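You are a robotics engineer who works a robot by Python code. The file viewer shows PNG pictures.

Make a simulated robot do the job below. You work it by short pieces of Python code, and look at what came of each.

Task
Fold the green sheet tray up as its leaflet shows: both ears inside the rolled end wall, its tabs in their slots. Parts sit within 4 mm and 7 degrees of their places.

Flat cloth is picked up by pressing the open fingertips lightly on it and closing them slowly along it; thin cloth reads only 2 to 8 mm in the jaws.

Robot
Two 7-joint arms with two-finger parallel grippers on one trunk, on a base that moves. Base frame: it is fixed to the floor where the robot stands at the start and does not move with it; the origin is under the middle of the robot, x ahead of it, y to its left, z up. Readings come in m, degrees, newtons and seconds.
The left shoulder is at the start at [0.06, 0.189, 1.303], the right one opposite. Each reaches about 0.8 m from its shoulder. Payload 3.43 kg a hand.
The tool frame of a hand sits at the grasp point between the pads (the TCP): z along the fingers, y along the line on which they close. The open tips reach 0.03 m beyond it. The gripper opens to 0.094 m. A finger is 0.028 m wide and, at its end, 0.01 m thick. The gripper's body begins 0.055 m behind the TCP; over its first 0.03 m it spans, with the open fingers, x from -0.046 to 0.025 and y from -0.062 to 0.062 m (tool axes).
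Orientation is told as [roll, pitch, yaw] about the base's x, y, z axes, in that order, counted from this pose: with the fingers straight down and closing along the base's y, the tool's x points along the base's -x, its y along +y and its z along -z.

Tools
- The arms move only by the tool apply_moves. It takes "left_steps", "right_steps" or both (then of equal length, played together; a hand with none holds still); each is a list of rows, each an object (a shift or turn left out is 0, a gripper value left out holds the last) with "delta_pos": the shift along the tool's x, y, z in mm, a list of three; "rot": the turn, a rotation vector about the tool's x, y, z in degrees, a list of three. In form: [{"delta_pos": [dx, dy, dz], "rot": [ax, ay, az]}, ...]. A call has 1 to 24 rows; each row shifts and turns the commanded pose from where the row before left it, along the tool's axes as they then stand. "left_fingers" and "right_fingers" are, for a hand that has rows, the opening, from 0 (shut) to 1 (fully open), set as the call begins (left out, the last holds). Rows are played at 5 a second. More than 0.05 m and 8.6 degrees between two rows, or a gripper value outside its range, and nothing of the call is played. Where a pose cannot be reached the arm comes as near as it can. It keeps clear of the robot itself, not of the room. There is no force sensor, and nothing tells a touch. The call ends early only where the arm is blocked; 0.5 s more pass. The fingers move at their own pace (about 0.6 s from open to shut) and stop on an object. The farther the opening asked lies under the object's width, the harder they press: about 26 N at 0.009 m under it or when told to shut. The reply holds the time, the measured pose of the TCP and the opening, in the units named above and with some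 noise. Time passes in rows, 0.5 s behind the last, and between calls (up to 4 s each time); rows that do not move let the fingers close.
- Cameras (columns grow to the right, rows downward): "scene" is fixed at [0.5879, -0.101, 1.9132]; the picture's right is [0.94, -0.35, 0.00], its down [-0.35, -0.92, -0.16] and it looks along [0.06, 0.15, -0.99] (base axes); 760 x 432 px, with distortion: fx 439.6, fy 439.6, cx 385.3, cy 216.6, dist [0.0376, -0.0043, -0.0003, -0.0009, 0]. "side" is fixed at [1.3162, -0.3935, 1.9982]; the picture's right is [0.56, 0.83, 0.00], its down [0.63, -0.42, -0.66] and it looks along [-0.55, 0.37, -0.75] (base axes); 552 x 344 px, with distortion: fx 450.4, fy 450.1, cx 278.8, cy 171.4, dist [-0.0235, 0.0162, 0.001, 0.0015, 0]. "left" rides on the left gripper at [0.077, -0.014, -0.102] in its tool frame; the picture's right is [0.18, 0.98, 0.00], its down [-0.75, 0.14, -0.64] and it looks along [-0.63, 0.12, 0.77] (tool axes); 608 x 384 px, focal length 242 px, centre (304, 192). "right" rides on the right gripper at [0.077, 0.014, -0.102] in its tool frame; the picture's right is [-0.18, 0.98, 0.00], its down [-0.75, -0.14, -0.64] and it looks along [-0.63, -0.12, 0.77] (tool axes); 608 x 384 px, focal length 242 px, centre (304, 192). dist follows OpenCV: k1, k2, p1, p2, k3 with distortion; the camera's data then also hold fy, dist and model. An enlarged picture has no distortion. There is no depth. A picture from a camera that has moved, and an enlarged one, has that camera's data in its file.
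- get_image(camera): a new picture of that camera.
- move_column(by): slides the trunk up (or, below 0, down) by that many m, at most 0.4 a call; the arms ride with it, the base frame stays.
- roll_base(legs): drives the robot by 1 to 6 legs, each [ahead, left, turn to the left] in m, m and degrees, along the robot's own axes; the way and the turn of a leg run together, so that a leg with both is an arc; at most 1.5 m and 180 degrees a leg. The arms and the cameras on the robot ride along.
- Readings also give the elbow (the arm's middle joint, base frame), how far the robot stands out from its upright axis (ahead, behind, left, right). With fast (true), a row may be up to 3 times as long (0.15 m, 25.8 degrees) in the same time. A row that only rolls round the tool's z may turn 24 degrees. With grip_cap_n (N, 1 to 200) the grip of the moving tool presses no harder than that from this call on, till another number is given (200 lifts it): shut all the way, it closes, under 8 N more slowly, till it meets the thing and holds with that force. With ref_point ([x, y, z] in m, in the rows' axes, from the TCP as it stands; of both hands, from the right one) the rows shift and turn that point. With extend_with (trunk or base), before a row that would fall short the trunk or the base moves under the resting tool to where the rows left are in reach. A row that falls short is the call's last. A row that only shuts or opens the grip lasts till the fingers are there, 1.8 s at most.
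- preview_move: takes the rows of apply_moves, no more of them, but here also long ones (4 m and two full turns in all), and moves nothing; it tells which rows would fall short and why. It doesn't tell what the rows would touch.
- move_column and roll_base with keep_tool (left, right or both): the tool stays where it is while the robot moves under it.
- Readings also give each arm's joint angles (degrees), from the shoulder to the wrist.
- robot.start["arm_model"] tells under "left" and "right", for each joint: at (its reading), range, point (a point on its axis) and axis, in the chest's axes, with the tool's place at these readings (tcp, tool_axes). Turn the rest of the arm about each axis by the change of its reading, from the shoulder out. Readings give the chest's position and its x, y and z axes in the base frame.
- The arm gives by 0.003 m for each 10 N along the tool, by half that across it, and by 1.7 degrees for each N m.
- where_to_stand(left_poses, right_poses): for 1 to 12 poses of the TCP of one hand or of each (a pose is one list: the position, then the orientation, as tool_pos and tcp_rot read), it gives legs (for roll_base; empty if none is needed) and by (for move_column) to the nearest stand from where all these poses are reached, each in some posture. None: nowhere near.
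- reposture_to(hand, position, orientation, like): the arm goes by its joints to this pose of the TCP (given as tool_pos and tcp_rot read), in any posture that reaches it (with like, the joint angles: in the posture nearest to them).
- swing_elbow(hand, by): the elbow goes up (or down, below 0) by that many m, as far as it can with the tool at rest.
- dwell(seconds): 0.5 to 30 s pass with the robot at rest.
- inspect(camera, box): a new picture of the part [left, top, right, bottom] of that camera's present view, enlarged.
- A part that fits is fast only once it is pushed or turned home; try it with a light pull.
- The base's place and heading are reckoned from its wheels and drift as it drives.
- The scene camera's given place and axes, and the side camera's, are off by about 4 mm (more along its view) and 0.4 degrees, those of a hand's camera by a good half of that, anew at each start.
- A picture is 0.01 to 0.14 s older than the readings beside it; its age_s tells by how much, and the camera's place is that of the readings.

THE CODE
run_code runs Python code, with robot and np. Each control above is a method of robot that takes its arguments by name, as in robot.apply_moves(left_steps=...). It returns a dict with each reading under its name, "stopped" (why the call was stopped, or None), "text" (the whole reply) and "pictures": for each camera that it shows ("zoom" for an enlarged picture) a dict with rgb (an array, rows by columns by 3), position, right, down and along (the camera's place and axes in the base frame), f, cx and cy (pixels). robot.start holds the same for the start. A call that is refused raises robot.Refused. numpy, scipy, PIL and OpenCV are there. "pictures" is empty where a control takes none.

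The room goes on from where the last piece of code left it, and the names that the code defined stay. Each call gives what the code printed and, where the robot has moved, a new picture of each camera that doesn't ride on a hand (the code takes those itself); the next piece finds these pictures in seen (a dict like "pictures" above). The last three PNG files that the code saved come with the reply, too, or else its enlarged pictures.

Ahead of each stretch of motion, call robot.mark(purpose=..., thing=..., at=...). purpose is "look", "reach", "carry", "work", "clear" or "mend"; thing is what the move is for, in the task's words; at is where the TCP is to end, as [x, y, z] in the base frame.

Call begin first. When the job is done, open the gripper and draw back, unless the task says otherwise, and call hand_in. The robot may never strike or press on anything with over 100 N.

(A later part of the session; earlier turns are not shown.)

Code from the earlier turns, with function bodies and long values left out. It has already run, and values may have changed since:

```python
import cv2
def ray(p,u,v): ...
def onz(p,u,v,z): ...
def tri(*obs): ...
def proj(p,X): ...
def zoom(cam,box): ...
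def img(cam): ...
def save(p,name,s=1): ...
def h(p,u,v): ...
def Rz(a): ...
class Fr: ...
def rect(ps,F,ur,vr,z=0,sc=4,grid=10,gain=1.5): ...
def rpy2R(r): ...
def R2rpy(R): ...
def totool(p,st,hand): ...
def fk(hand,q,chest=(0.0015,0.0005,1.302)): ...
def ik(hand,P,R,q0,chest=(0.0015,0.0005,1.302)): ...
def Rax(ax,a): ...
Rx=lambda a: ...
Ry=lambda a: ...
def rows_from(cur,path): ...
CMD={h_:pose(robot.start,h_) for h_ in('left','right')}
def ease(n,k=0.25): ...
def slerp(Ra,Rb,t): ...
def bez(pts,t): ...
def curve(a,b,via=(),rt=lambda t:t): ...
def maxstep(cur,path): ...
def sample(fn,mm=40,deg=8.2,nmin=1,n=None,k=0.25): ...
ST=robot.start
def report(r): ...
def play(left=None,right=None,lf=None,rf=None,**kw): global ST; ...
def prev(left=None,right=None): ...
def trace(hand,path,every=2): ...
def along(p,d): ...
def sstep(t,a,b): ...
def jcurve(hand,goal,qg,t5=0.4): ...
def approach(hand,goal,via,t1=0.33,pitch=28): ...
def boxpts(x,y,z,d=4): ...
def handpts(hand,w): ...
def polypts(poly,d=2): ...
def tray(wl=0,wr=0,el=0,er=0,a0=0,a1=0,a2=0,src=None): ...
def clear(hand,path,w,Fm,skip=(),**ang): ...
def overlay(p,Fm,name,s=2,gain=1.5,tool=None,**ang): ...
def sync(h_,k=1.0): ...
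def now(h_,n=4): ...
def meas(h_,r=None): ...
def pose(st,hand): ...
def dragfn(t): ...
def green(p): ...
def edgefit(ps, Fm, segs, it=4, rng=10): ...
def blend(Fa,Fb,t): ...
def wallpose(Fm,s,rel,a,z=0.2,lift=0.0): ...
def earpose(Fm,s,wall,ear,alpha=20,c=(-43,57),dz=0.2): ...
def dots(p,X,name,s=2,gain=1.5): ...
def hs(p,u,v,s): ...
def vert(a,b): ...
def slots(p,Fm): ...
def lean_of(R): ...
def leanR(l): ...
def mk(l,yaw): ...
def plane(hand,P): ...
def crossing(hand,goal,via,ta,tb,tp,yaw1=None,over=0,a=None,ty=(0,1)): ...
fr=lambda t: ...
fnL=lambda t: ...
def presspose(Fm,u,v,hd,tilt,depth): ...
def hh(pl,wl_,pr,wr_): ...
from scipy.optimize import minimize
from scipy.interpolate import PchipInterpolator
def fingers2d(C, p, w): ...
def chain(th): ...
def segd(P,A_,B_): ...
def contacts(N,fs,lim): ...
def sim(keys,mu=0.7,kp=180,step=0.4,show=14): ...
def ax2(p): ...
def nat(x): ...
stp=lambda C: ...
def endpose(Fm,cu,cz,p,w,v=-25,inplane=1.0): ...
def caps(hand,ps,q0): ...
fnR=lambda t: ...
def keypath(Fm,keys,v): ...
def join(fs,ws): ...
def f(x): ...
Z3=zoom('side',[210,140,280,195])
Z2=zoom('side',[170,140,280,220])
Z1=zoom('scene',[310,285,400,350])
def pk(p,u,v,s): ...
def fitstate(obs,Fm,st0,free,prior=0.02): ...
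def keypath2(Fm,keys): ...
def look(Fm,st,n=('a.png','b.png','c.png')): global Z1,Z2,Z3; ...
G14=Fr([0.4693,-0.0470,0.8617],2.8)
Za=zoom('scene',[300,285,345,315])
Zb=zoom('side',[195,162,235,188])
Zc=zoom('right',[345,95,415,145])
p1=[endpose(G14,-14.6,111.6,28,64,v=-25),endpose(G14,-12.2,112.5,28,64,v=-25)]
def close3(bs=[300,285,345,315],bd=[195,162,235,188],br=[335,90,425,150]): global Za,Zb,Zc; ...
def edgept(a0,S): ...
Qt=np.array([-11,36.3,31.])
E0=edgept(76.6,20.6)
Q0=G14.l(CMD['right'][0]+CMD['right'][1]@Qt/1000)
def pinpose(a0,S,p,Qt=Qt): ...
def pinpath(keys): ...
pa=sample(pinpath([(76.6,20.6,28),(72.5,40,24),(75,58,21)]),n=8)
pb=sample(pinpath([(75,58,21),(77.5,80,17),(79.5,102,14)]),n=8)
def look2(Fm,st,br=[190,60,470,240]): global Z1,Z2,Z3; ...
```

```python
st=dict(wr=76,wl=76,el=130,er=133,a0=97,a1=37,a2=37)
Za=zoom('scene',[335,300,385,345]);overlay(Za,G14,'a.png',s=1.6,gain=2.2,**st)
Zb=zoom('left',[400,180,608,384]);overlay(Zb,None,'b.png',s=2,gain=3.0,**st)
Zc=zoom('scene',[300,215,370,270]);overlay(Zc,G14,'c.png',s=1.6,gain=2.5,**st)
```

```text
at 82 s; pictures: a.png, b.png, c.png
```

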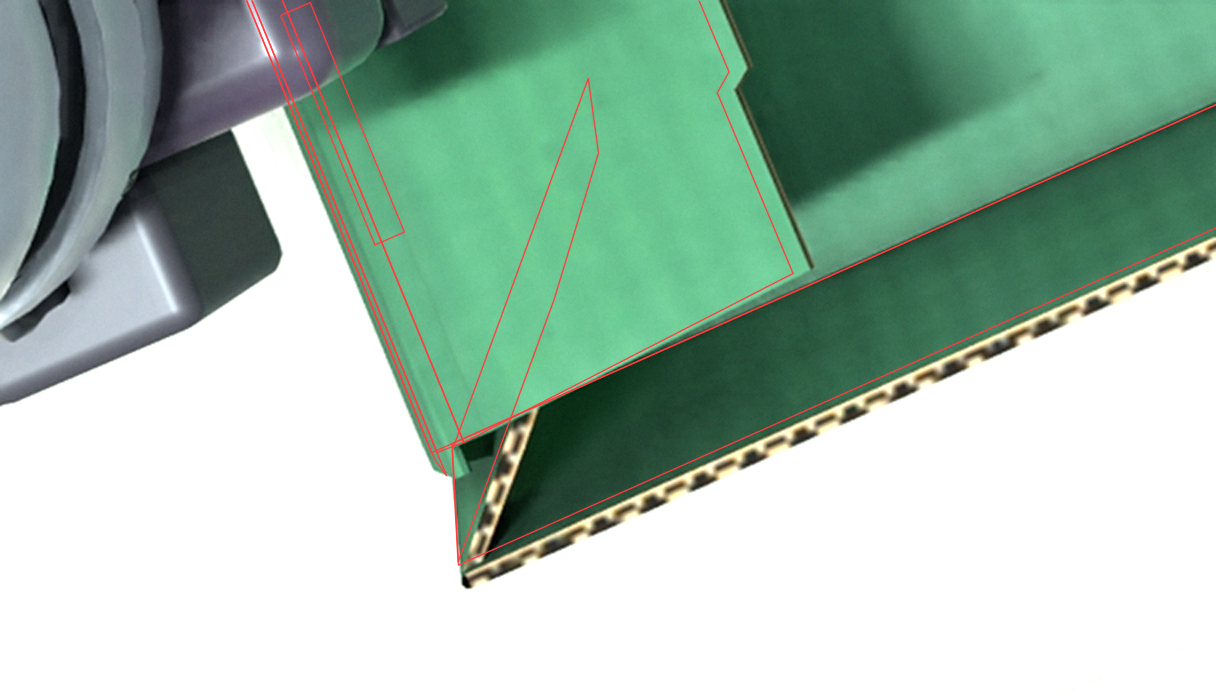

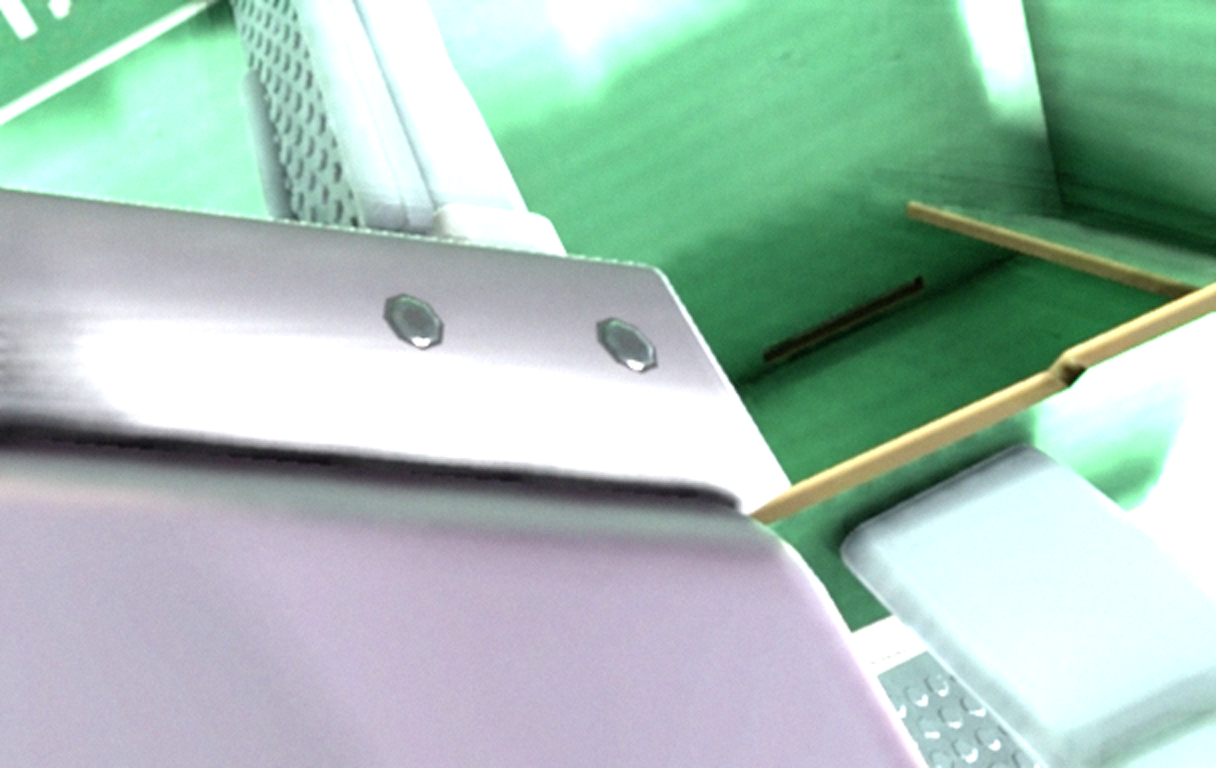

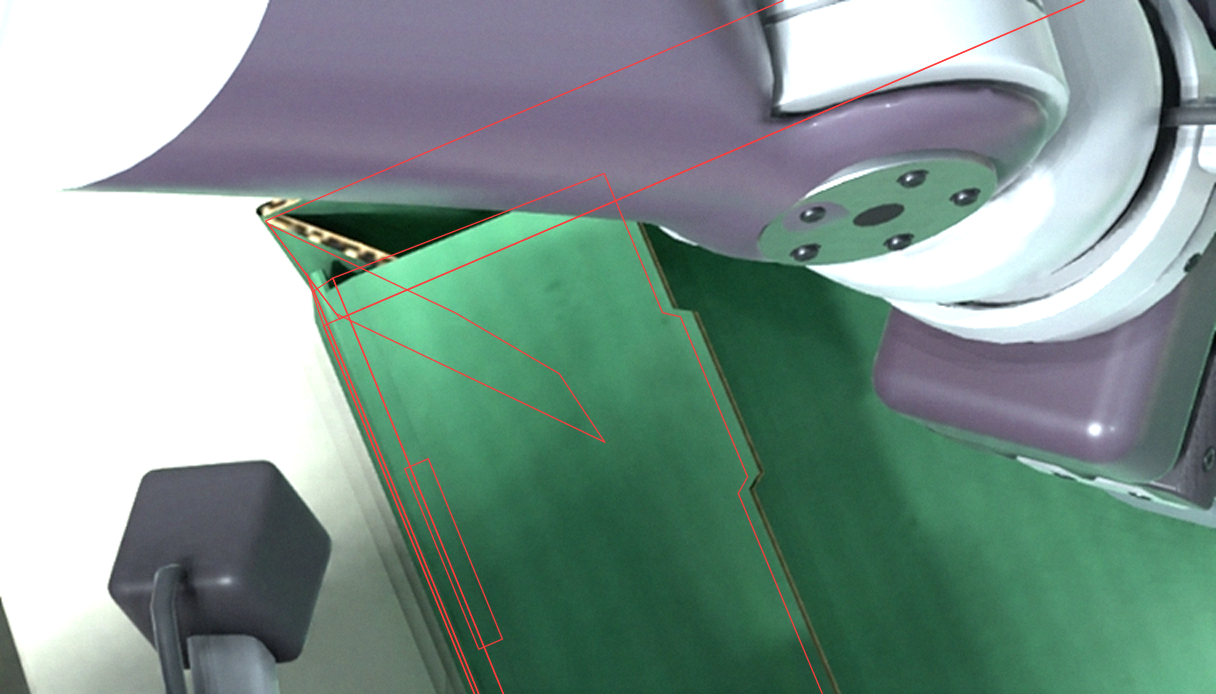

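```python
def earpt(w,e,d,h):
    return Rx(-(90-w))@(Rz(e)@np.array([-d,0,h])+[3.3,0,0])+[0,112.5,0]
def simear(keys,mu,w=66.,e=85.,n=60,show=6):
    keys=np.array(keys,float);s=np.linspace(0,1,len(keys));ip=PchipInterpolator(s,keys);q=np.array([w,e]);old=keys[0];V=0;kn=60;out=[]
    def fl(k):
        N=chain(np.radians([k[0],k[1]/2,k[1]/2]));a=np.radians(k[0]+k[1]);t=np.array([-np.cos(a),0,np.sin(a)]);nn=np.array([np.sin(a),0,np.cos(a)])
        return np.array([N[2][0],0,N[2][1]]),t,nn
    for i,t_ in enumerate(np.linspace(0,1,n)):
        k=ip(t_);o,t,nn=fl(k);o0,t0,n0=fl(old);P0=earpt(*q,40,53);s0=np.array([(P0-o0)@t0,P0[1]])
        def parts(x):
            P=earpt(*x,40,53);g=(P-o)@nn-1.5-1.5*abs(nn[0]);return max(0,-g),np.array([(P-o)@t,P[1]])-s0
        def E(x):
            p,sl=parts(x);r=np.pi/180
            return r*(0.5*9.4*(x[0]-58)**2+140*np.sqrt((x[0]-q[0])**2+1e-4)+0.5*1.3*(x[1]-68)**2+22*np.sqrt((x[1]-q[1])**2+1e-4))+0.5*kn*p*p+mu*V*np.sqrt(sl@sl+1e-4)+5*max(0,x[0]-92.5)**2
        x=q
        for it in range(14):
            x=minimize(E,x,method='Nelder-Mead',options={'xatol':1e-3,'fatol':1e-5,'initial_simplex':np.array([x,x+[.3,0],x+[0,.5]])}).x;V=0.6*V+0.4*kn*parts(x)[0]
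        q=x;old=k
        if (i+1)%(n//show)==0: out.append((int(k[0]),int(k[0]+k[1]),'w%d e%d V%d'%(q[0],q[1],V)))
    print(mu,out)
for mu in(0.1,0.2,0.3,0.4,0.6,0.8): simear([(82,50),(83,68),(91,73),(98,76)],mu)
print('press on')
for mu in(0.1,0.2,0.3,0.4,0.6): simear([(98,74),(98,90),(98,110)],mu,w=74,e=137)
```

```text
0.1 [(82, 142, 'w65 e90 V2'), (82, 150, 'w65 e95 V3'), (86, 156, 'w65 e103 V4'), (90, 163, 'w65 e114 V6'), (94, 169, 'w65 e124 V7'), (98, 174, 'w65 e134 V9')]
0.2 [(82, 142, 'w65 e90 V2'), (82, 150, 'w65 e95 V4'), (86, 156, 'w65 e103 V5'), (90, 163, 'w66 e114 V8'), (94, 169, 'w66 e124 V12'), (98, 174, 'w69 e132 V18')]
0.3 [(82, 142, 'w65 e90 V3'), (82, 150, 'w65 e95 V5'), (86, 156, 'w66 e103 V7'), (90, 163, 'w67 e113 V14'), (94, 169, 'w69 e121 V20'), (98, 174, 'w72 e128 V27')]
0.4 [(82, 142, 'w65 e90 V4'), (82, 150, 'w66 e95 V7'), (86, 156, 'w66 e102 V13'), (90, 163, 'w68 e112 V22'), (94, 169, 'w70 e119 V30'), (98, 174, 'w73 e126 V40')]
0.6 [(82, 142, 'w66 e90 V8'), (82, 150, 'w66 e94 V32'), (86, 156, 'w66 e99 V65'), (90, 163, 'w67 e107 V94'), (94, 169, 'w69 e114 V117'), (98, 174, 'w71 e120 V136')]
0.8 [(82, 142, 'w66 e88 V44'), (82, 150, 'w66 e90 V112'), (86, 156, 'w66 e95 V146'), (90, 163, 'w67 e103 V172'), (94, 169, 'w68 e109 V193'), (98, 174, 'w69 e115 V209')]
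press on
0.1 [(98, 176, 'w75 e129 V18'), (98, 181, 'w78 e135 V25'), (98, 187, 'w79 e81 V1'), (98, 193, 'w75 e77 V0'), (98, 200, 'w72 e77 V0'), (98, 208, 'w72 e77 V0')]
0.2 [(98, 176, 'w75 e128 V23'), (98, 181, 'w79 e133 V31'), (98, 187, 'w85 e137 V34'), (98, 193, 'w76 e80 V0'), (98, 200, 'w72 e80 V0'), (98, 208, 'w72 e80 V0')]
0.3 [(98, 176, 'w75 e128 V32'), (98, 181, 'w78 e132 V44'), (98, 187, 'w84 e138 V55'), (98, 193, 'w91 e141 V44'), (98, 200, 'w86 e107 V5'), (98, 208, 'w72 e83 V0')]
0.4 [(98, 176, 'w73 e128 V53'), (98, 181, 'w76 e131 V94'), (98, 187, 'w77 e133 V199'), (98, 193, 'w77 e134 V329'), (98, 200, 'w78 e136 V472'), (98, 208, 'w80 e138 V630')]
0.6 [(98, 176, 'w72 e128 V75'), (98, 181, 'w72 e129 V166'), (98, 187, 'w73 e129 V275'), (98, 193, 'w73 e131 V394'), (98, 200, 'w74 e132 V524'), (98, 208, 'w75 e135 V668')]
at 82 s; pictures: none, as the robot has not moved
```

```python
print([ (j['range']) for j in robot.start['arm_model']['right']['joints']] if 'joints' in robot.start['arm_model']['right'] else robot.start['arm_model']['right'])
def cpose(Fm,lu,lv,lz,psi,p,w,q=0):
    ps,pp=np.radians([psi,p]);y=np.array([np.cos(pp)*np.cos(ps),np.cos(pp)*np.sin(ps),np.sin(pp)]);z0=np.array([np.sin(pp)*np.cos(ps),np.sin(pp)*np.sin(ps),-np.cos(pp)]);x0=np.cross(y,z0)
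    z=z0*np.cos(np.radians(q))+x0*np.sin(np.radians(q));R=np.stack([np.cross(y,z),y,z],1)
    return Fm.w(np.array([lu,lv,lz])-R@[12,w/2+2.3,31.3]),Fm.R@R
def cpath(Fm,keys):
    keys=np.array(keys,float);s=np.r_[0,np.cumsum(np.linalg.norm(np.diff(keys,axis=0),axis=1))];ip=PchipInterpolator(s/s[-1],keys)
    return lambda t:cpose(Fm,*ip(t))
def ckey(Fm,pose_,w):
    P,R=pose_;Rl=Fm.R.T@R;L=Fm.l(P+R@np.array([12,w/2+2.3,31.3])/1000);y=Rl[:,1]
    psi=np.degrees(np.arctan2(y[1],y[0]));p=np.degrees(np.arcsin(y[2]));x0=np.array([-np.sin(np.radians(psi)),np.cos(np.radians(psi)),0])
    return np.r_[L,psi,p,w,np.degrees(np.arcsin(Rl[:,2]@x0))]
def tips(Fm,pose_,w):
    P,R=pose_;return {n:np.round(Fm.l(P+R@np.array(v)/1000),1).tolist() for n,v in dict(L=(12,w/2+2.3,31.3),Lr=(-12,w/2+2.3,31.3),Lf=(-12,w/2+11,30),T=(13,-w/2-2.3,31),Tr=(-13,-w/2-2.3,31)).items()}
print(np.round(ckey(G14,CMD['right'],64),1),tips(G14,meas('right'),65.5))
```

```text
{'at': [-14.56, 7.48, 19.14, 126.24, 0.0, 27.14, 14.56], 'range': [[-129.0, 129.0], [-18.0, 155.0], [-26.0, 95.0], [2.0, 147.0], [-164.0, 164.0], [-115.0, 55.0], [-172.0, 172.0]], 'point': [[0.0588, -0.1888, -0.0995], [0.0587, -0.1888, 0.0005], [0.0786, -0.1836, 0.1579], [0.1773, -0.1579, 0.2844], [0.2455, -0.1403, 0.2233], [0.3268, -0.1192, 0.0597], [0.3269, -0.1192, -0.0103]], 'axis': [[0.001, 0.0, -1.0], [-0.2513, 0.9679, -0.0003], [-0.2513, 0.9679, -0.0003], [-0.2513, 0.9679, -0.0003], [0.4424, 0.1146, -0.8895], [-0.2513, 0.9679, -0.0003], [0.001, 0.0, -1.0]], 'slides': [False, False, False, False, False, False, False], 'tcp': [0.327, -0.1192, -0.1453], 'tool_axes': [[-1.0, 0.0, -0.001], [0.0, 1.0, 0.0], [0.001, 0.0, -1.0]]}
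[ 45.  -12.8  60.8   0.   14.   64.    3.1] {'L': [49.7, -12.9, 68.3], 'Lr': [50.1, -36.9, 67.1], 'Lf': [58.2, -36.9, 70.6], 'T': [-18.0, -12.2, 50.2], 'Tr': [-17.6, -38.2, 48.9]}
at 82 s; pictures: none, as the robot has not moved
```

```python
k0=ckey(G14,CMD['right'],64)
pA=sample(cpath(G14,[k0,(42,-13,72,0,12,64,2.5),(27,-14,84,0,8,64,1.5),(0,-18,91,0,5,64,1),(-34,-28,92,4,3,64,1)]),n=10)
prev(right=pA);trace('right',pA,every=3)
robot.mark(purpose='mend',thing='end wall flap',at=list(map(float,pA[-1][0])))
play(right=pA)
st=dict(wr=73,wl=73,el=85,er=85,a0=70,a1=18,a2=18)
def look3(Fm,st,tool=['right']):
    global Z1,Z2,Z3
    Z1=zoom('scene',[295,275,410,352]);Z2=zoom('side',[175,140,275,228]);Z3=zoom('scene',[280,205,420,350])
    overlay(Z1,Fm,'a.png',s=1.6,gain=2.0,tool=tool,**st);overlay(Z2,Fm,'b.png',s=2,gain=2.5,**st);overlay(Z3,Fm,'c.png',s=1.6,gain=2.0,**st)
    print(tips(Fm,meas('right'),ST['right_gripper_width']*1000))
look3(G14,st)
```

```text
every row is in reach
right 0 [-16.  48.  32.  85.  -9.   1. 111.] 0.0 0.0 tcp [ 0.475 -0.073  0.949] wr [ 0.428 -0.086  1.148] el [ 0.331 -0.113  1.401]
right 3 [-16.  52.  15.  99.  -3.   7. 107.] 0.0 0.0 tcp [ 0.456 -0.075  0.974] wr [ 0.43  -0.081  1.177] el [ 0.333 -0.109  1.43 ]
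right 6 [-16.  49.  15. 105.   0.   7. 103.] 0.0 0.0 tcp [ 0.424 -0.083  0.982] wr [ 0.409 -0.087  1.186] el [ 0.327 -0.111  1.445]
right 9 [-15.  48.  15. 110.   7.   5.  92.] 0.0 0.0 tcp [ 0.403 -0.093  0.983] wr [ 0.392 -0.098  1.188] el [ 0.325 -0.117  1.451]
left [0.6312 0.0102 0.896 ] [0.0, 20.5, 143.6] err mm [3.3 0.2 5.8] deg [-0.3 -0.5  0.1] w 0.062 q [-15.0, 91.4, 0.3, 44.0, 16.7, 26.0, 144.9]
right [ 0.4022 -0.0924  0.9819] [3.3, 1.0, -83.0] err mm [-0.4  0.9 -1.1] deg [ 0.1 -0.3  0.2] w 0.0642 q [-15.5, 24.0, 57.9, 80.4, 2.3, 14.3, 96.3]
t 84.6 chest [0.0021, 0.0001, 1.3003] stopped None
{'L': [-34.2, -26.9, 91.1], 'Lr': [-32.4, -50.8, 90.7], 'Lf': [-23.8, -50.2, 92.5], 'T': [-102.8, -30.9, 87.5], 'Tr': [-100.8, -56.8, 87.0]}
at 85 s; pictures: scene, side, a.png, b.png, c.png
```

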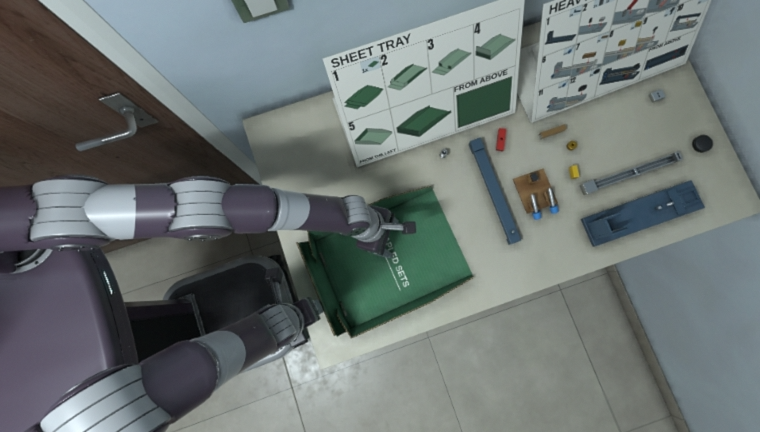

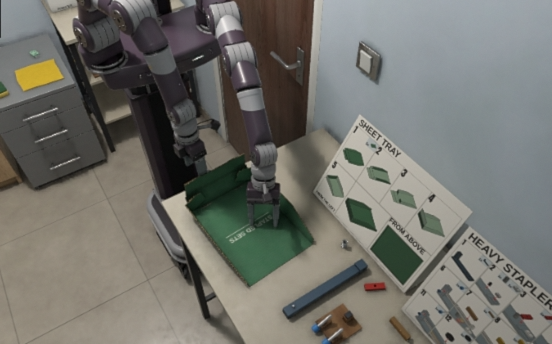

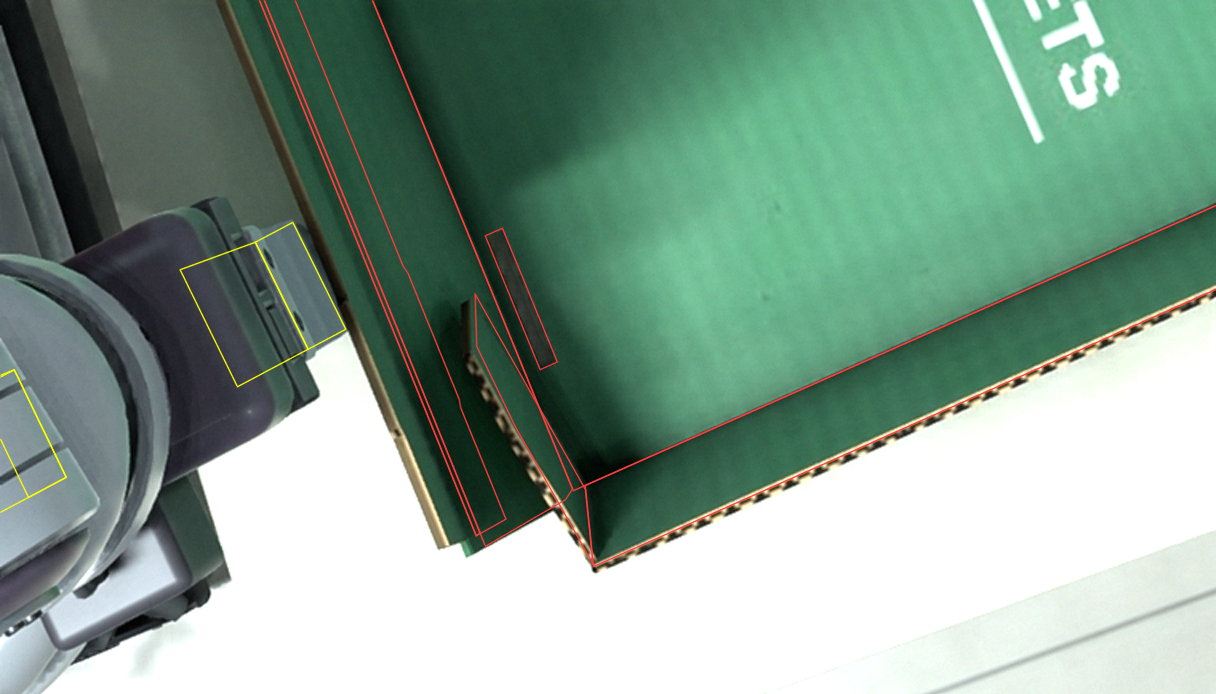

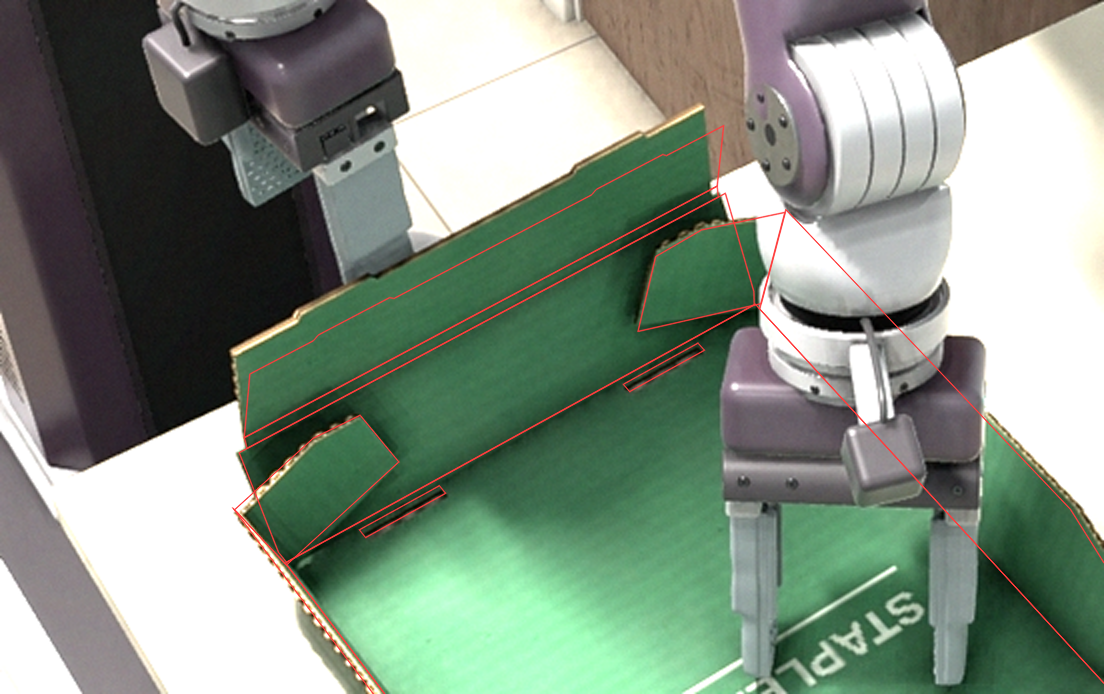

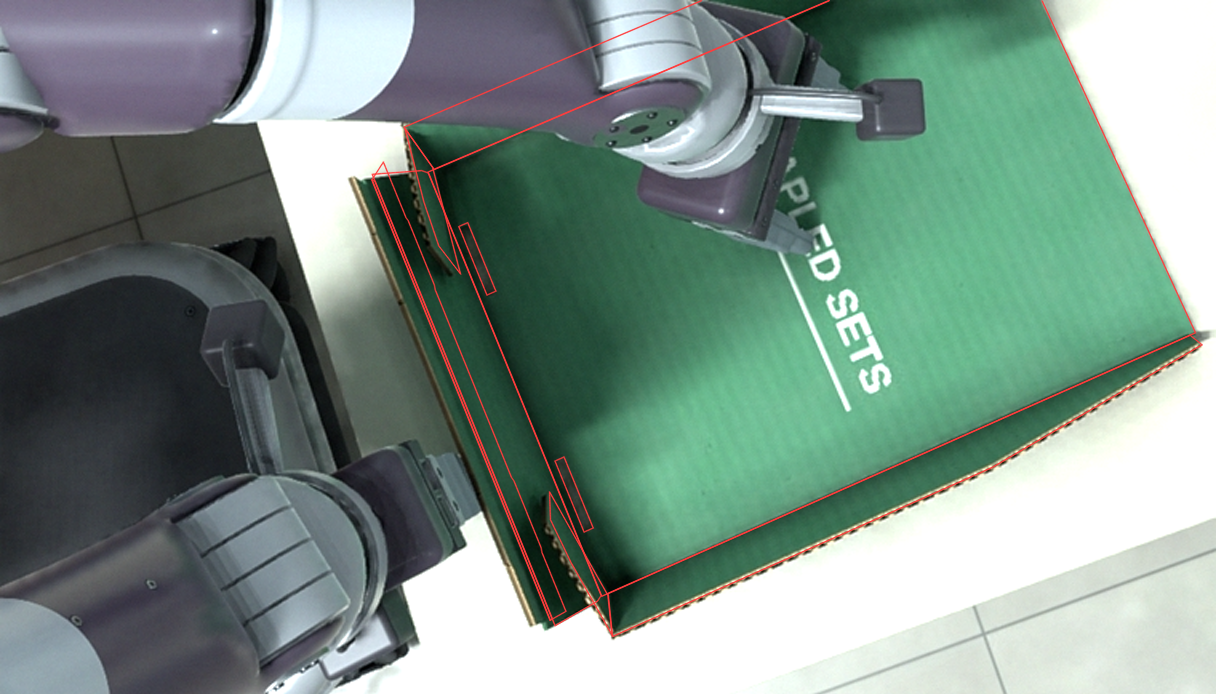

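```python
def lpinch(Fm,u,v,ztip,pitch=15):
    a=np.radians(pitch);z=np.array([np.sin(a),0,-np.cos(a)]);y=np.array([0,-1.,0]);R=np.stack([np.cross(y,z),y,z],1)
    P=np.array([u,v,ztip+12*np.sin(a)])-z*31.3
    return Fm.w(P),Fm.R@R
Lg=lpinch(G14,150,119.5,5);print(Lg)
l0=meas('left')
fl=curve(l0,Lg,via=[l0[0]+[0,0,0.085],Lg[0]+[-0.018,0.012,0.125],Lg[0]+[-0.016,0.0,0.075]],rt=lambda t:sstep(t,0.05,0.75))
pL=sample(fl,n=14)
st=dict(wr=73,wl=73,el=82,er=82,a0=60,a1=12,a2=12)
clear('left',pL,54,G14,skip=('base',),**st);trace('left',pL,every=3)
k0=ckey(G14,CMD['right'],64)
S0=(-74,-82,84,56,20,56,2)
pR=sample(cpath(G14,[k0,(-60,-45,90,22,8,60,1),S0]),n=12)
clear('right',pR,60,G14,**dict(st,a0=55));trace('right',pR,every=3)
K1=[S0,(-30,-84,84,58,22,56,0),(5,-84.5,79,58,22,56,0),(30,-84,68,58,22,56,0),(39,-79,64,58,22,56,0),(39.5,-67.5,61,58,22,56,0),(41,-65.5,42,58,12,56,0),(27,-66,31,55,7,56,0),(27,-66,29,0,0,56,0)]
for k in K1:
    P=cpose(G14,*k);print(k,tips(G14,P,k[5]),hh(Lg,4,P,60))
pK=sample(cpath(G14,K1),n=30);trace('right',pR+pK,every=3);prev(left=pL,right=pR)
```

```text
(array([0.6052, 0.0793, 0.9   ]), array([[ 0.9648,  0.0488,  0.2585],
       [ 0.0472, -0.9988,  0.0126],
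       [ 0.2588,  0.    , -0.9659]]))
left {'f+/table': (8.4, 13), 'f-/table': (8.4, 13), 'f-/wallL': (18.1, 13), 'f+/wallL': (21.1, 13), 'body/wallL': (28.1, 13)}
left 0 [-15.  86.  11.  38.  16.  27. 146.] 0.0 0.0 tcp [0.631 0.011 0.905] wr [0.573 0.053 1.097] el [0.363 0.109 1.261]
left 3 [-14.  70.  16.  53.  13.  23. 153.] 0.0 0.0 tcp [0.621 0.029 0.961] wr [0.561 0.064 1.154] el [0.362 0.113 1.333]
left 6 [-12.  75. -12.  83.  11.  17. 172.] 6.4 3.8 tcp [0.603 0.062 0.986] wr [0.542 0.091 1.18 ] el [0.365 0.127 1.384]
left 9 [ -9.  77. -12.  87.  19.  10. 172.] 14.8 7.5 tcp [0.596 0.079 0.96 ] wr [0.525 0.112 1.151] el [0.369 0.137 1.374]
left 12 [ -9.  86. -12.  79.  19.  10. 172.] 15.1 7.4 tcp [0.604 0.079 0.908] wr [0.531 0.112 1.101] el [0.377 0.137 1.324]
left 13 [ -9.  87. -12.  77.  19.  10. 172.] 15.4 7.4 tcp [0.605 0.079 0.9  ] wr [0.533 0.112 1.094] el [0.377 0.137 1.317]
right {'f+/flap': (0.3, 1)}
right 0 [-15.  40.  29. 102.   6.   6.  91.] 0.0 0.0 tcp [ 0.4   -0.095  0.983] wr [ 0.389 -0.101  1.187] el [ 0.314 -0.121  1.449]
right 3 [-12.  29.  47.  96.  43.   3.  39.] 0.0 0.0 tcp [ 0.386 -0.113  0.98 ] wr [ 0.366 -0.125  1.183] el [ 0.294 -0.14   1.446]
right 6 [ -5.  22.  59.  91. 102.   7. -42.] 0.0 0.0 tcp [ 0.382 -0.137  0.974] wr [ 0.352 -0.164  1.175] el [ 0.281 -0.17   1.439]
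right 9 [  5.  50.  17. 118. 127.  20. -96.] 0.0 0.0 tcp [ 0.386 -0.164  0.967] wr [ 0.354 -0.217  1.162] el [ 0.34  -0.216  1.435]
right 11 [  9.  52.  15. 117. 115.  21. -94.] 0.0 0.0 tcp [ 0.39  -0.173  0.964] wr [ 0.36  -0.236  1.157] el [ 0.342 -0.233  1.429]
(-74, -82, 84, 56, 20, 56, 2) {'L': [-74.0, -82.0, 84.0], 'Lr': [-54.0, -95.2, 83.2], 'Lf': [-49.6, -88.8, 87.4], 'T': [-106.7, -128.8, 63.6], 'Tr': [-85.0, -143.0, 62.7]} 209
(-30, -84, 84, 58, 22, 56, 0) {'L': [-30.0, -84.0, 84.0], 'Lr': [-9.6, -96.7, 84.0], 'Lf': [-5.6, -90.3, 88.5], 'T': [-60.7, -131.2, 61.6], 'Tr': [-38.6, -145.0, 61.6]} 185
(5, -84.5, 79, 58, 22, 56, 0) {'L': [5.0, -84.5, 79.0], 'Lr': [25.4, -97.2, 79.0], 'Lf': [29.4, -90.8, 83.5], 'T': [-25.7, -131.7, 56.6], 'Tr': [-3.6, -145.5, 56.6]} 168
(30, -84, 68, 58, 22, 56, 0) {'L': [30.0, -84.0, 68.0], 'Lr': [50.4, -96.7, 68.0], 'Lf': [54.4, -90.3, 72.5], 'T': [-0.7, -131.2, 45.6], 'Tr': [21.4, -145.0, 45.6]} 157
(39, -79, 64, 58, 22, 56, 0) {'L': [39.0, -79.0, 64.0], 'Lr': [59.4, -91.7, 64.0], 'Lf': [63.4, -85.3, 68.5], 'T': [8.3, -126.2, 41.6], 'Tr': [30.4, -140.0, 41.6]} 149
(39.5, -67.5, 61, 58, 22, 56, 0) {'L': [39.5, -67.5, 61.0], 'Lr': [59.9, -80.2, 61.0], 'Lf': [63.9, -73.8, 65.5], 'T': [8.8, -114.7, 38.6], 'Tr': [30.9, -128.5, 38.6]} 139
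(41, -65.5, 42, 58, 12, 56, 0) {'L': [41.0, -65.5, 42.0], 'Lr': [61.4, -78.2, 42.0], 'Lf': [65.7, -71.2, 45.1], 'T': [8.7, -115.3, 29.7], 'Tr': [30.8, -129.1, 29.7]} 130
(27, -66, 31, 55, 7, 56, 0) {'L': [27.0, -66.0, 31.0], 'Lr': [46.7, -79.8, 31.0], 'Lf': [51.5, -72.8, 33.4], 'T': [-8.3, -114.7, 23.9], 'Tr': [13.0, -129.6, 23.9]} 129
(27, -66, 29, 0, 0, 56, 0) {'L': [27.0, -66.0, 29.0], 'Lr': [27.0, -90.0, 29.0], 'Lf': [35.7, -90.0, 30.3], 'T': [-33.6, -65.0, 29.3], 'Tr': [-33.6, -91.0, 29.3]} 66
right 0 [-15.  40.  29. 102.   6.   6.  91.] 0.0 0.0 tcp [ 0.4   -0.095  0.983] wr [ 0.389 -0.101  1.187] el [ 0.314 -0.121  1.449]
right 3 [-12.  29.  47.  96.  43.   3.  39.] 0.0 0.0 tcp [ 0.386 -0.113  0.98 ] wr [ 0.366 -0.125  1.183] el [ 0.294 -0.14   1.446]
right 6 [ -5.  22.  59.  91. 102.   7. -42.] 0.0 0.0 tcp [ 0.382 -0.137  0.974] wr [ 0.352 -0.164  1.175] el [ 0.281 -0.17   1.439]
right 9 [  5.  50.  17. 118. 127.  20. -96.] 0.0 0.0 tcp [ 0.386 -0.164  0.967] wr [ 0.354 -0.217  1.162] el [ 0.34  -0.216  1.435]
right 12 [  9.  52.  15. 116. 114.  21. -93.] 0.0 0.0 tcp [ 0.392 -0.173  0.964] wr [ 0.362 -0.237  1.157] el [ 0.342 -0.233  1.429]
right 15 [  9.  53.  15. 114. 111.  21. -91.] 0.0 0.0 tcp [ 0.406 -0.173  0.964] wr [ 0.372 -0.238  1.155] el [ 0.343 -0.234  1.426]
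right 18 [  9.  54.  14. 109. 104.  21. -83.] 0.0 0.0 tcp [ 0.43  -0.173  0.963] wr [ 0.392 -0.24   1.154] el [ 0.346 -0.233  1.422]
right 21 [  8.  56.  14. 103.  91.  20. -69.] 0.0 0.0 tcp [ 0.457 -0.172  0.961] wr [ 0.42  -0.239  1.151] el [ 0.35  -0.229  1.414]
right 24 [  7.  58.  14.  95.  80.  21. -56.] 0.0 0.0 tcp [ 0.483 -0.171  0.953] wr [ 0.446 -0.238  1.143] el [ 0.355 -0.226  1.4  ]
right 27 [  5.  61.  15.  89.  73.  21. -47.] 0.0 0.0 tcp [ 0.503 -0.161  0.942] wr [ 0.466 -0.228  1.132] el [ 0.361 -0.217  1.384]
right 30 [ -0.  64.  12.  86.  43.  16. -12.] 0.0 0.0 tcp [ 0.506 -0.148  0.929] wr [ 0.484 -0.188  1.129] el [ 0.366 -0.188  1.375]
right 33 [-4. 64. 14. 85. 18. 15. 21.] 0.0 0.0 tcp [ 0.49  -0.146  0.92 ] wr [ 0.479 -0.163  1.124] el [ 0.365 -0.17   1.372]
right 36 [-6. 63. 15. 85.  3. 16. 60.] 0.0 0.0 tcp [ 0.48  -0.139  0.921] wr [ 0.475 -0.142  1.126] el [ 0.362 -0.155  1.374]
right 39 [-8. 62. 15. 86.  0. 17. 87.] 0.0 0.0 tcp [ 0.472 -0.129  0.922] wr [ 0.471 -0.129  1.127] el [ 0.361 -0.145  1.376]
right 41 [-9. 62. 15. 86.  0. 17. 96.] 0.0 0.0 tcp [ 0.47  -0.125  0.922] wr [ 0.47  -0.125  1.127] el [ 0.36  -0.142  1.376]
left hand would fall short: row 7, 8, 9, 13 (row 7: joint 7 at its end (1 is at the shoulder); short by 0.011 m and 7.0 degrees; another posture of the arm reaches the last pose; with extend_with the robot looks for a place from which the rows are in reach)
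at 85 s; pictures: scene, side
```

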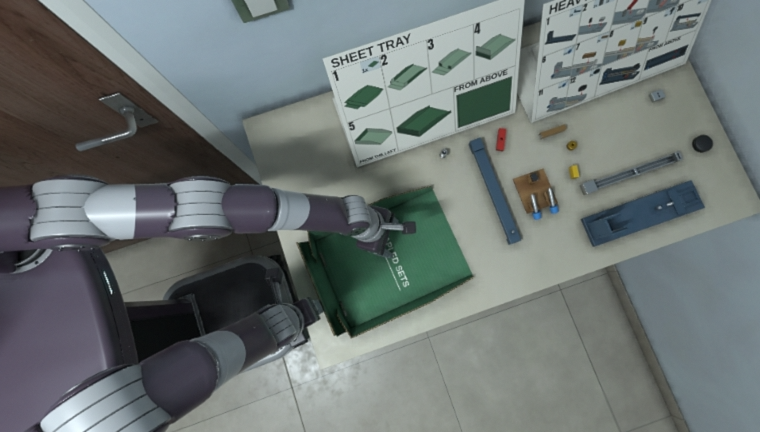

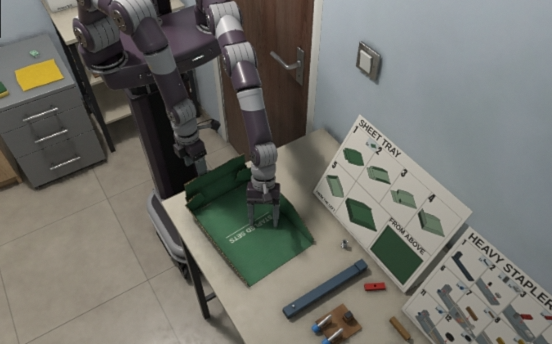

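```python
def lpinch(Fm,u,v,ztip,pitch=5):
    a=np.radians(pitch);z=np.array([np.sin(a),0,-np.cos(a)]);y=np.array([0,1.,0]);R=np.stack([np.cross(y,z),y,z],1)
    P=np.array([u,v,ztip+12*np.sin(a)])-z*31.3
    return Fm.w(P),Fm.R@R
Lg=lpinch(G14,165,119.5,5.5)
l0=CMD['left'];la,ya=lean_of(l0[1]);lb,yb=lean_of(Lg[1]);print(la,ya,lb,yb)
ctrl=[l0[0],l0[0]+[0,-0.002,0.075],l0[0]+[0,0.01,0.125],Lg[0]+[-0.004,-0.002,0.135],Lg[0]+[-0.006,0,0.085],Lg[0]]
N=21;ts=np.linspace(0,1,N+1)[1:]
def ramp(t,a,b,k=0.15):
    x=np.linspace(0,1,201);v=np.clip(np.minimum(x,1-x)/k,0.05,1);s=np.r_[0,np.cumsum((v[1:]+v[:-1])/2)];return np.interp((t-a)/(b-a),x,s/s[-1])
pL=[(bez(ctrl,ramp(t,0,1)),mk(la+(lb-la)*ramp(t,0.05,0.85),ya+(yb-ya)*ramp(t,0.06,0.90,0.1))) for t in ts]
print(maxstep(l0,pL))
st=dict(wr=73,wl=73,el=82,er=82,a0=60,a1=12,a2=12)
clear('left',pL[1:],66,G14,skip=('base',),**st);trace('left',pL,every=4)
print([ (round(G14.l(p[0])[1]),round(G14.l(p[0])[2]-31),round(lean_of(p[1])[1])) for p in pL])
S0=(-74,-82,84,56,20,56,4)
pR=sample(cpath(G14,[ckey(G14,CMD['right'],64),(-62,-40,90,16,5,60,3),S0]),n=14,k=0.15)
print(maxstep(CMD['right'],pR),min(hh(a,66,b,60) for a,b in zip(pL,pR+[pR[-1]]*10)))
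for k in K1[3:]: print(hh(Lg,4,cpose(G14,*k),60),end=' ')
clear('left',[Lg],4,G14,skip=('base','wallL'),**dict(st,a0=90,a1=15,a2=15))
prev(left=[l0]*3+pL,right=pR)
```

```text
[-16.1186  11.8403] 143.7 [-4.994  -0.2442] 2.7999999999999994
(np.float64(18.94920697334299), np.float64(8.984644403146442))
left {'f+/table': (9.3, 19), 'f-/wallL': (27.1, 19), 'f-/table': (9.3, 19), 'f+/wallL': (20.8, 15)}
left 0 [-15.  88.  10.  36.  15.  28. 146.] 0.0 0.0 tcp [0.628 0.01  0.894] wr [0.571 0.051 1.086] el [0.361 0.108 1.25 ]
left 4 [-15.  76.  15.  41.  10.  32. 126.] 0.0 0.0 tcp [0.628 0.015 0.952] wr [0.578 0.048 1.148] el [0.362 0.107 1.304]
left 8 [-14.  69.  15.  45.   5.  39.  93.] 0.0 0.0 tcp [0.626 0.037 0.995] wr [0.587 0.059 1.195] el [0.362 0.114 1.339]
left 12 [-12.  70.  15.  43.   2.  45.  58.] 0.0 0.0 tcp [0.623 0.064 0.997] wr [0.595 0.074 1.199] el [0.364 0.123 1.336]
left 16 [-12.  81.  14.  30.  -1.  51.  24.] 0.0 0.0 tcp [0.623 0.079 0.95 ] wr [0.605 0.078 1.154] el [0.367 0.127 1.278]
left 20 [-11. 101.  -1.  20.  -1.  55.  15.] 0.0 0.0 tcp [0.626 0.08  0.899] wr [0.608 0.079 1.104] el [0.361 0.129 1.21 ]
[(49, 1, 144), (49, 11, 142), (49, 26, 136), (51, 44, 127), (54, 60, 118), (58, 74, 109), (63, 86, 101), (69, 95, 92), (76, 102, 83), (83, 107, 74), (90, 109, 65), (97, 108, 56), (103, 104, 47), (109, 97, 38), (113, 87, 30), (116, 73, 21), (118, 57, 12), (119, 38, 5), (119, 21, 3), (120, 11, 3), (120, 7, 3)]
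(np.float64(8.973647366086562), np.float64(6.2760604053967475)) 109
167 162 151 140 134 57 left {'f+/table': (9.3, 0), 'f-/table': (9.3, 0), 'cam/flap': (21.8, 0)}
every row is in reach
at 85 s; pictures: scene, side
```

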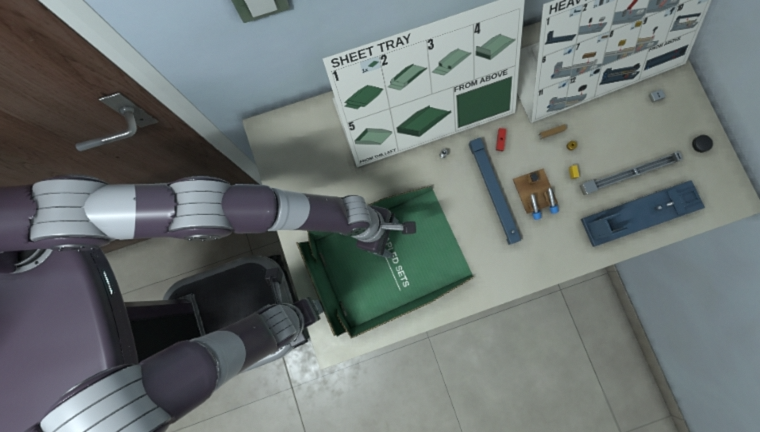

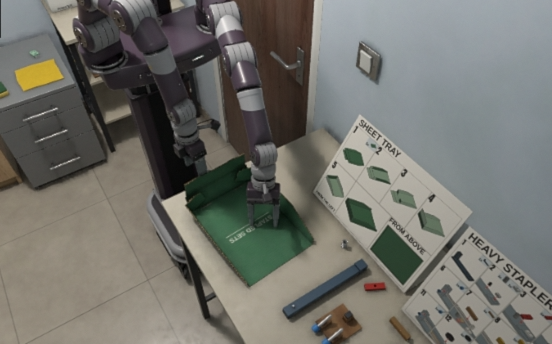

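```python
Lg=lpinch(G14,172,119.5,5.5,pitch=8);lb,yb=lean_of(Lg[1])
ctrl=[l0[0],l0[0]+[0,-0.002,0.07],l0[0]+[0,0.01,0.115],Lg[0]+[-0.006,-0.002,0.12],Lg[0]+[-0.008,0,0.08],Lg[0]]
N=22;ts=np.linspace(0,1,N+1)[1:]
pL=[(bez(ctrl,ramp(t,0,1)),mk(la+(lb-la)*ramp(t,0.05,0.85),ya+(yb-ya)*ramp(t,0.05,0.90,0.08))) for t in ts]
print(maxstep(l0,pL));clear('left',pL[1:],66,G14,skip=('base',),**st);clear('left',[Lg],4,G14,skip=('base','wallL'),**dict(st,a0=90,a1=15,a2=15))
pR=sample(cpath(G14,[ckey(G14,CMD['right'],64),(-62,-38,90,12,5,60,3),S0]),n=13,k=0.15)
prev(left=[l0]*2+pL,right=pR)
robot.mark(purpose='reach',thing='left side wall',at=list(map(float,Lg[0])))
play(left=[l0]*2+pL,right=pR,rf=56)
st=dict(wr=73,wl=73,el=82,er=82,a0=60,a1=12,a2=12)
def look4(Fm,st):
    global Z1,Z2,Z3
    Z1=zoom('scene',[280,180,480,350]);Z2=zoom('side',[175,140,325,290]);Z3=img('left')
    overlay(Z1,Fm,'a.png',s=1.8,gain=2.0,tool=['left','right'],**st);overlay(Z2,Fm,'b.png',s=2,gain=2.5,**st);overlay(Z3,Fm,'c.png',s=1.6,gain=1.6,**st)
look4(G14,st)
```

```text
(np.float64(16.759996952965437), np.float64(8.304232509359364))
left {'f+/table': (8.8, 0), 'f-/wallL': (27.0, 20), 'f-/table': (9.2, 20), 'f+/wallL': (19.6, 15)}
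left {'f+/table': (9.2, 0), 'f-/table': (9.2, 0), 'cam/flap': (20.7, 0)}
every row is in reach
left [0.6301 0.0802 0.9007] [0.2, -7.9, 2.8] err mm [-0.8 -0.3  0.9] deg [ 0.1  0.1 -0.1] w 0.0622 q [-11.5, 97.7, -3.5, 32.1, -2.9, 46.0, 16.1]
right [ 0.3909 -0.1731  0.9635] [20.0, 4.0, -30.0] err mm [-0.5 -0.  -0.4] deg [ 0.1  0.2 -0.2] w 0.056 q [9.3, 8.7, 94.5, 53.5, 47.5, 27.7, -21.9]
t 90.3 chest [0.0025, -0.0014, 1.3036] stopped None
at 90 s; pictures: scene, side, a.png, b.png, c.png
```

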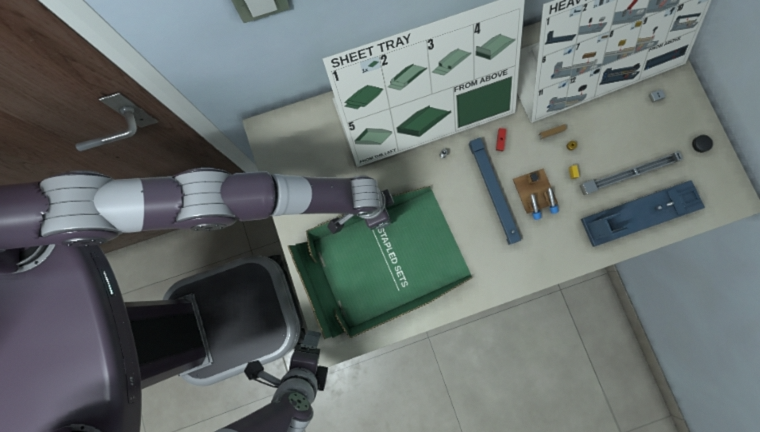

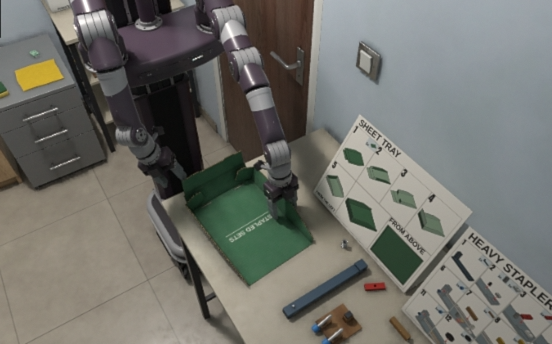

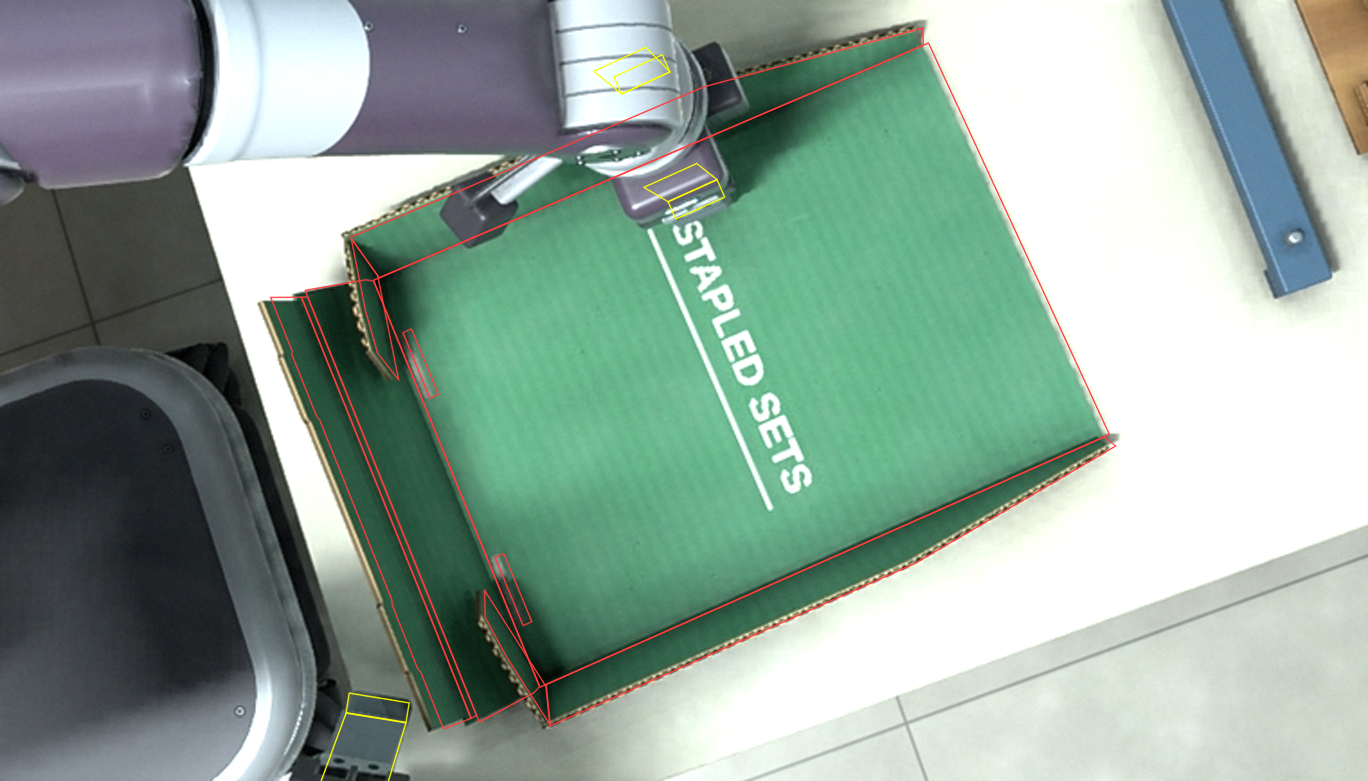

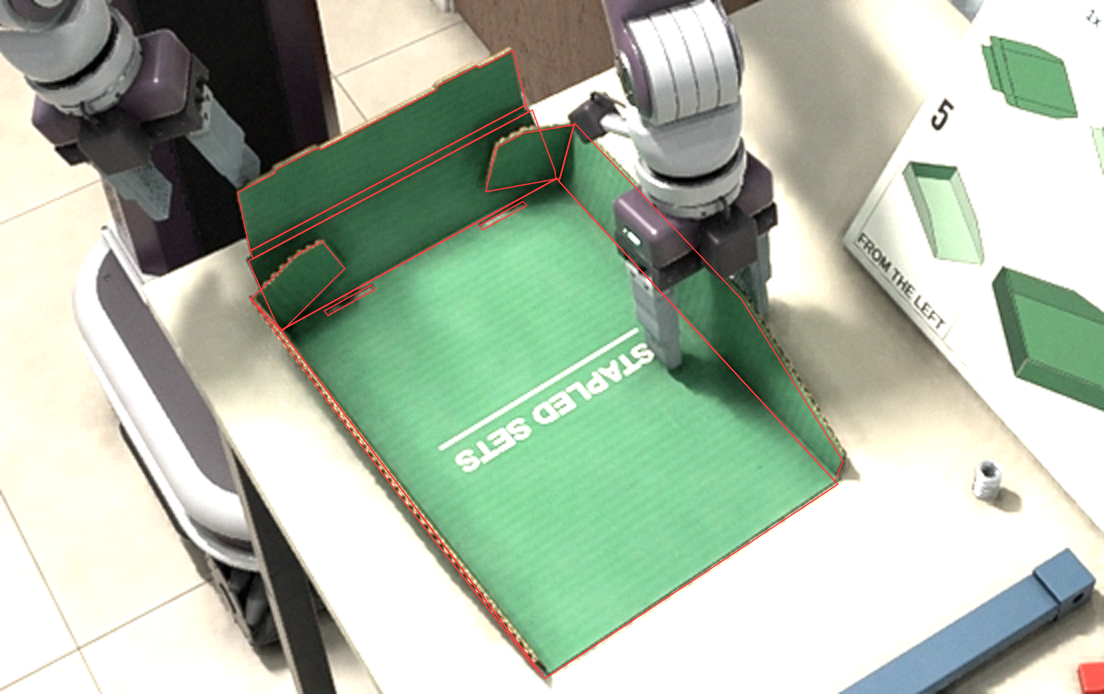

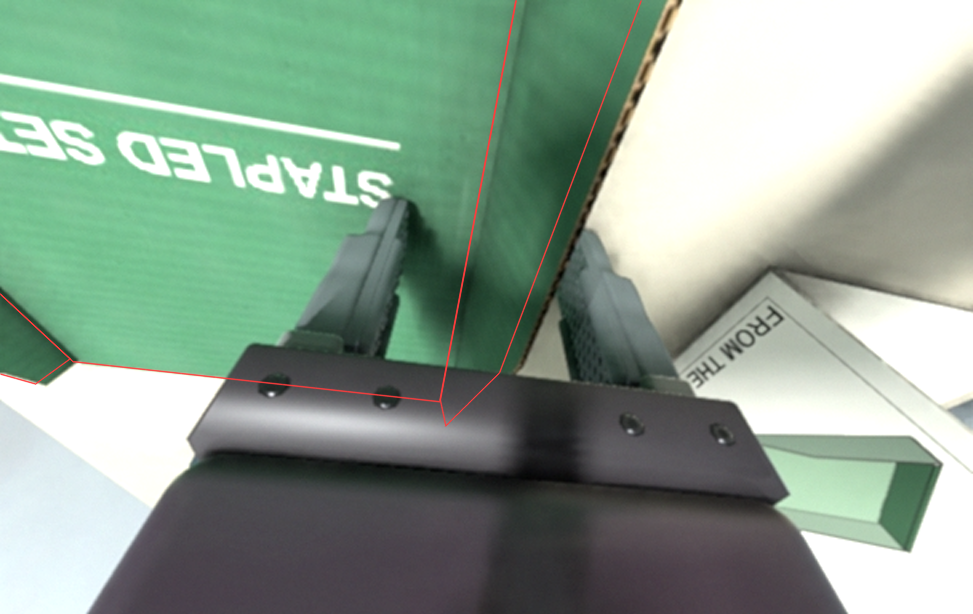

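```python
dn=lambda p,d:(p[0]-[0,0,d/1000],p[1])
robot.mark(purpose='work',thing='left side wall',at=list(map(float,dn(Lg,8)[0])))
play(left=[Lg]*3+[dn(Lg,3),dn(Lg,6.5),dn(Lg,8)],lf=0)
G15=Fr(G14.w([-2,7.5,0]),2.8)
st=dict(wr=73,wl=90,el=82,er=82,a0=59,a1=11.5,a2=11.5)
look4(G15,st)
```

```text
left [0.6318 0.0818 0.9006] [0.0, -8.0, 2.7] err mm [0.9 1.2 8.8] deg [-0.1  0.  -0. ] w 0.0067 q [-11.4, 100.6, -5.4, 28.7, -2.5, 48.4, 15.7]
right [ 0.39   -0.1714  0.9628] [20.0, 3.9, -30.0] err mm [-1.3  1.7 -1.1] deg [ 0.   0.1 -0.2] w 0.056 q [9.3, 9.1, 94.3, 53.3, 47.4, 27.7, -21.8]
t 92.1 chest [0.0003, 0.0005, 1.3029] stopped None
at 92 s; pictures: scene, side, a.png, b.png, c.png
```

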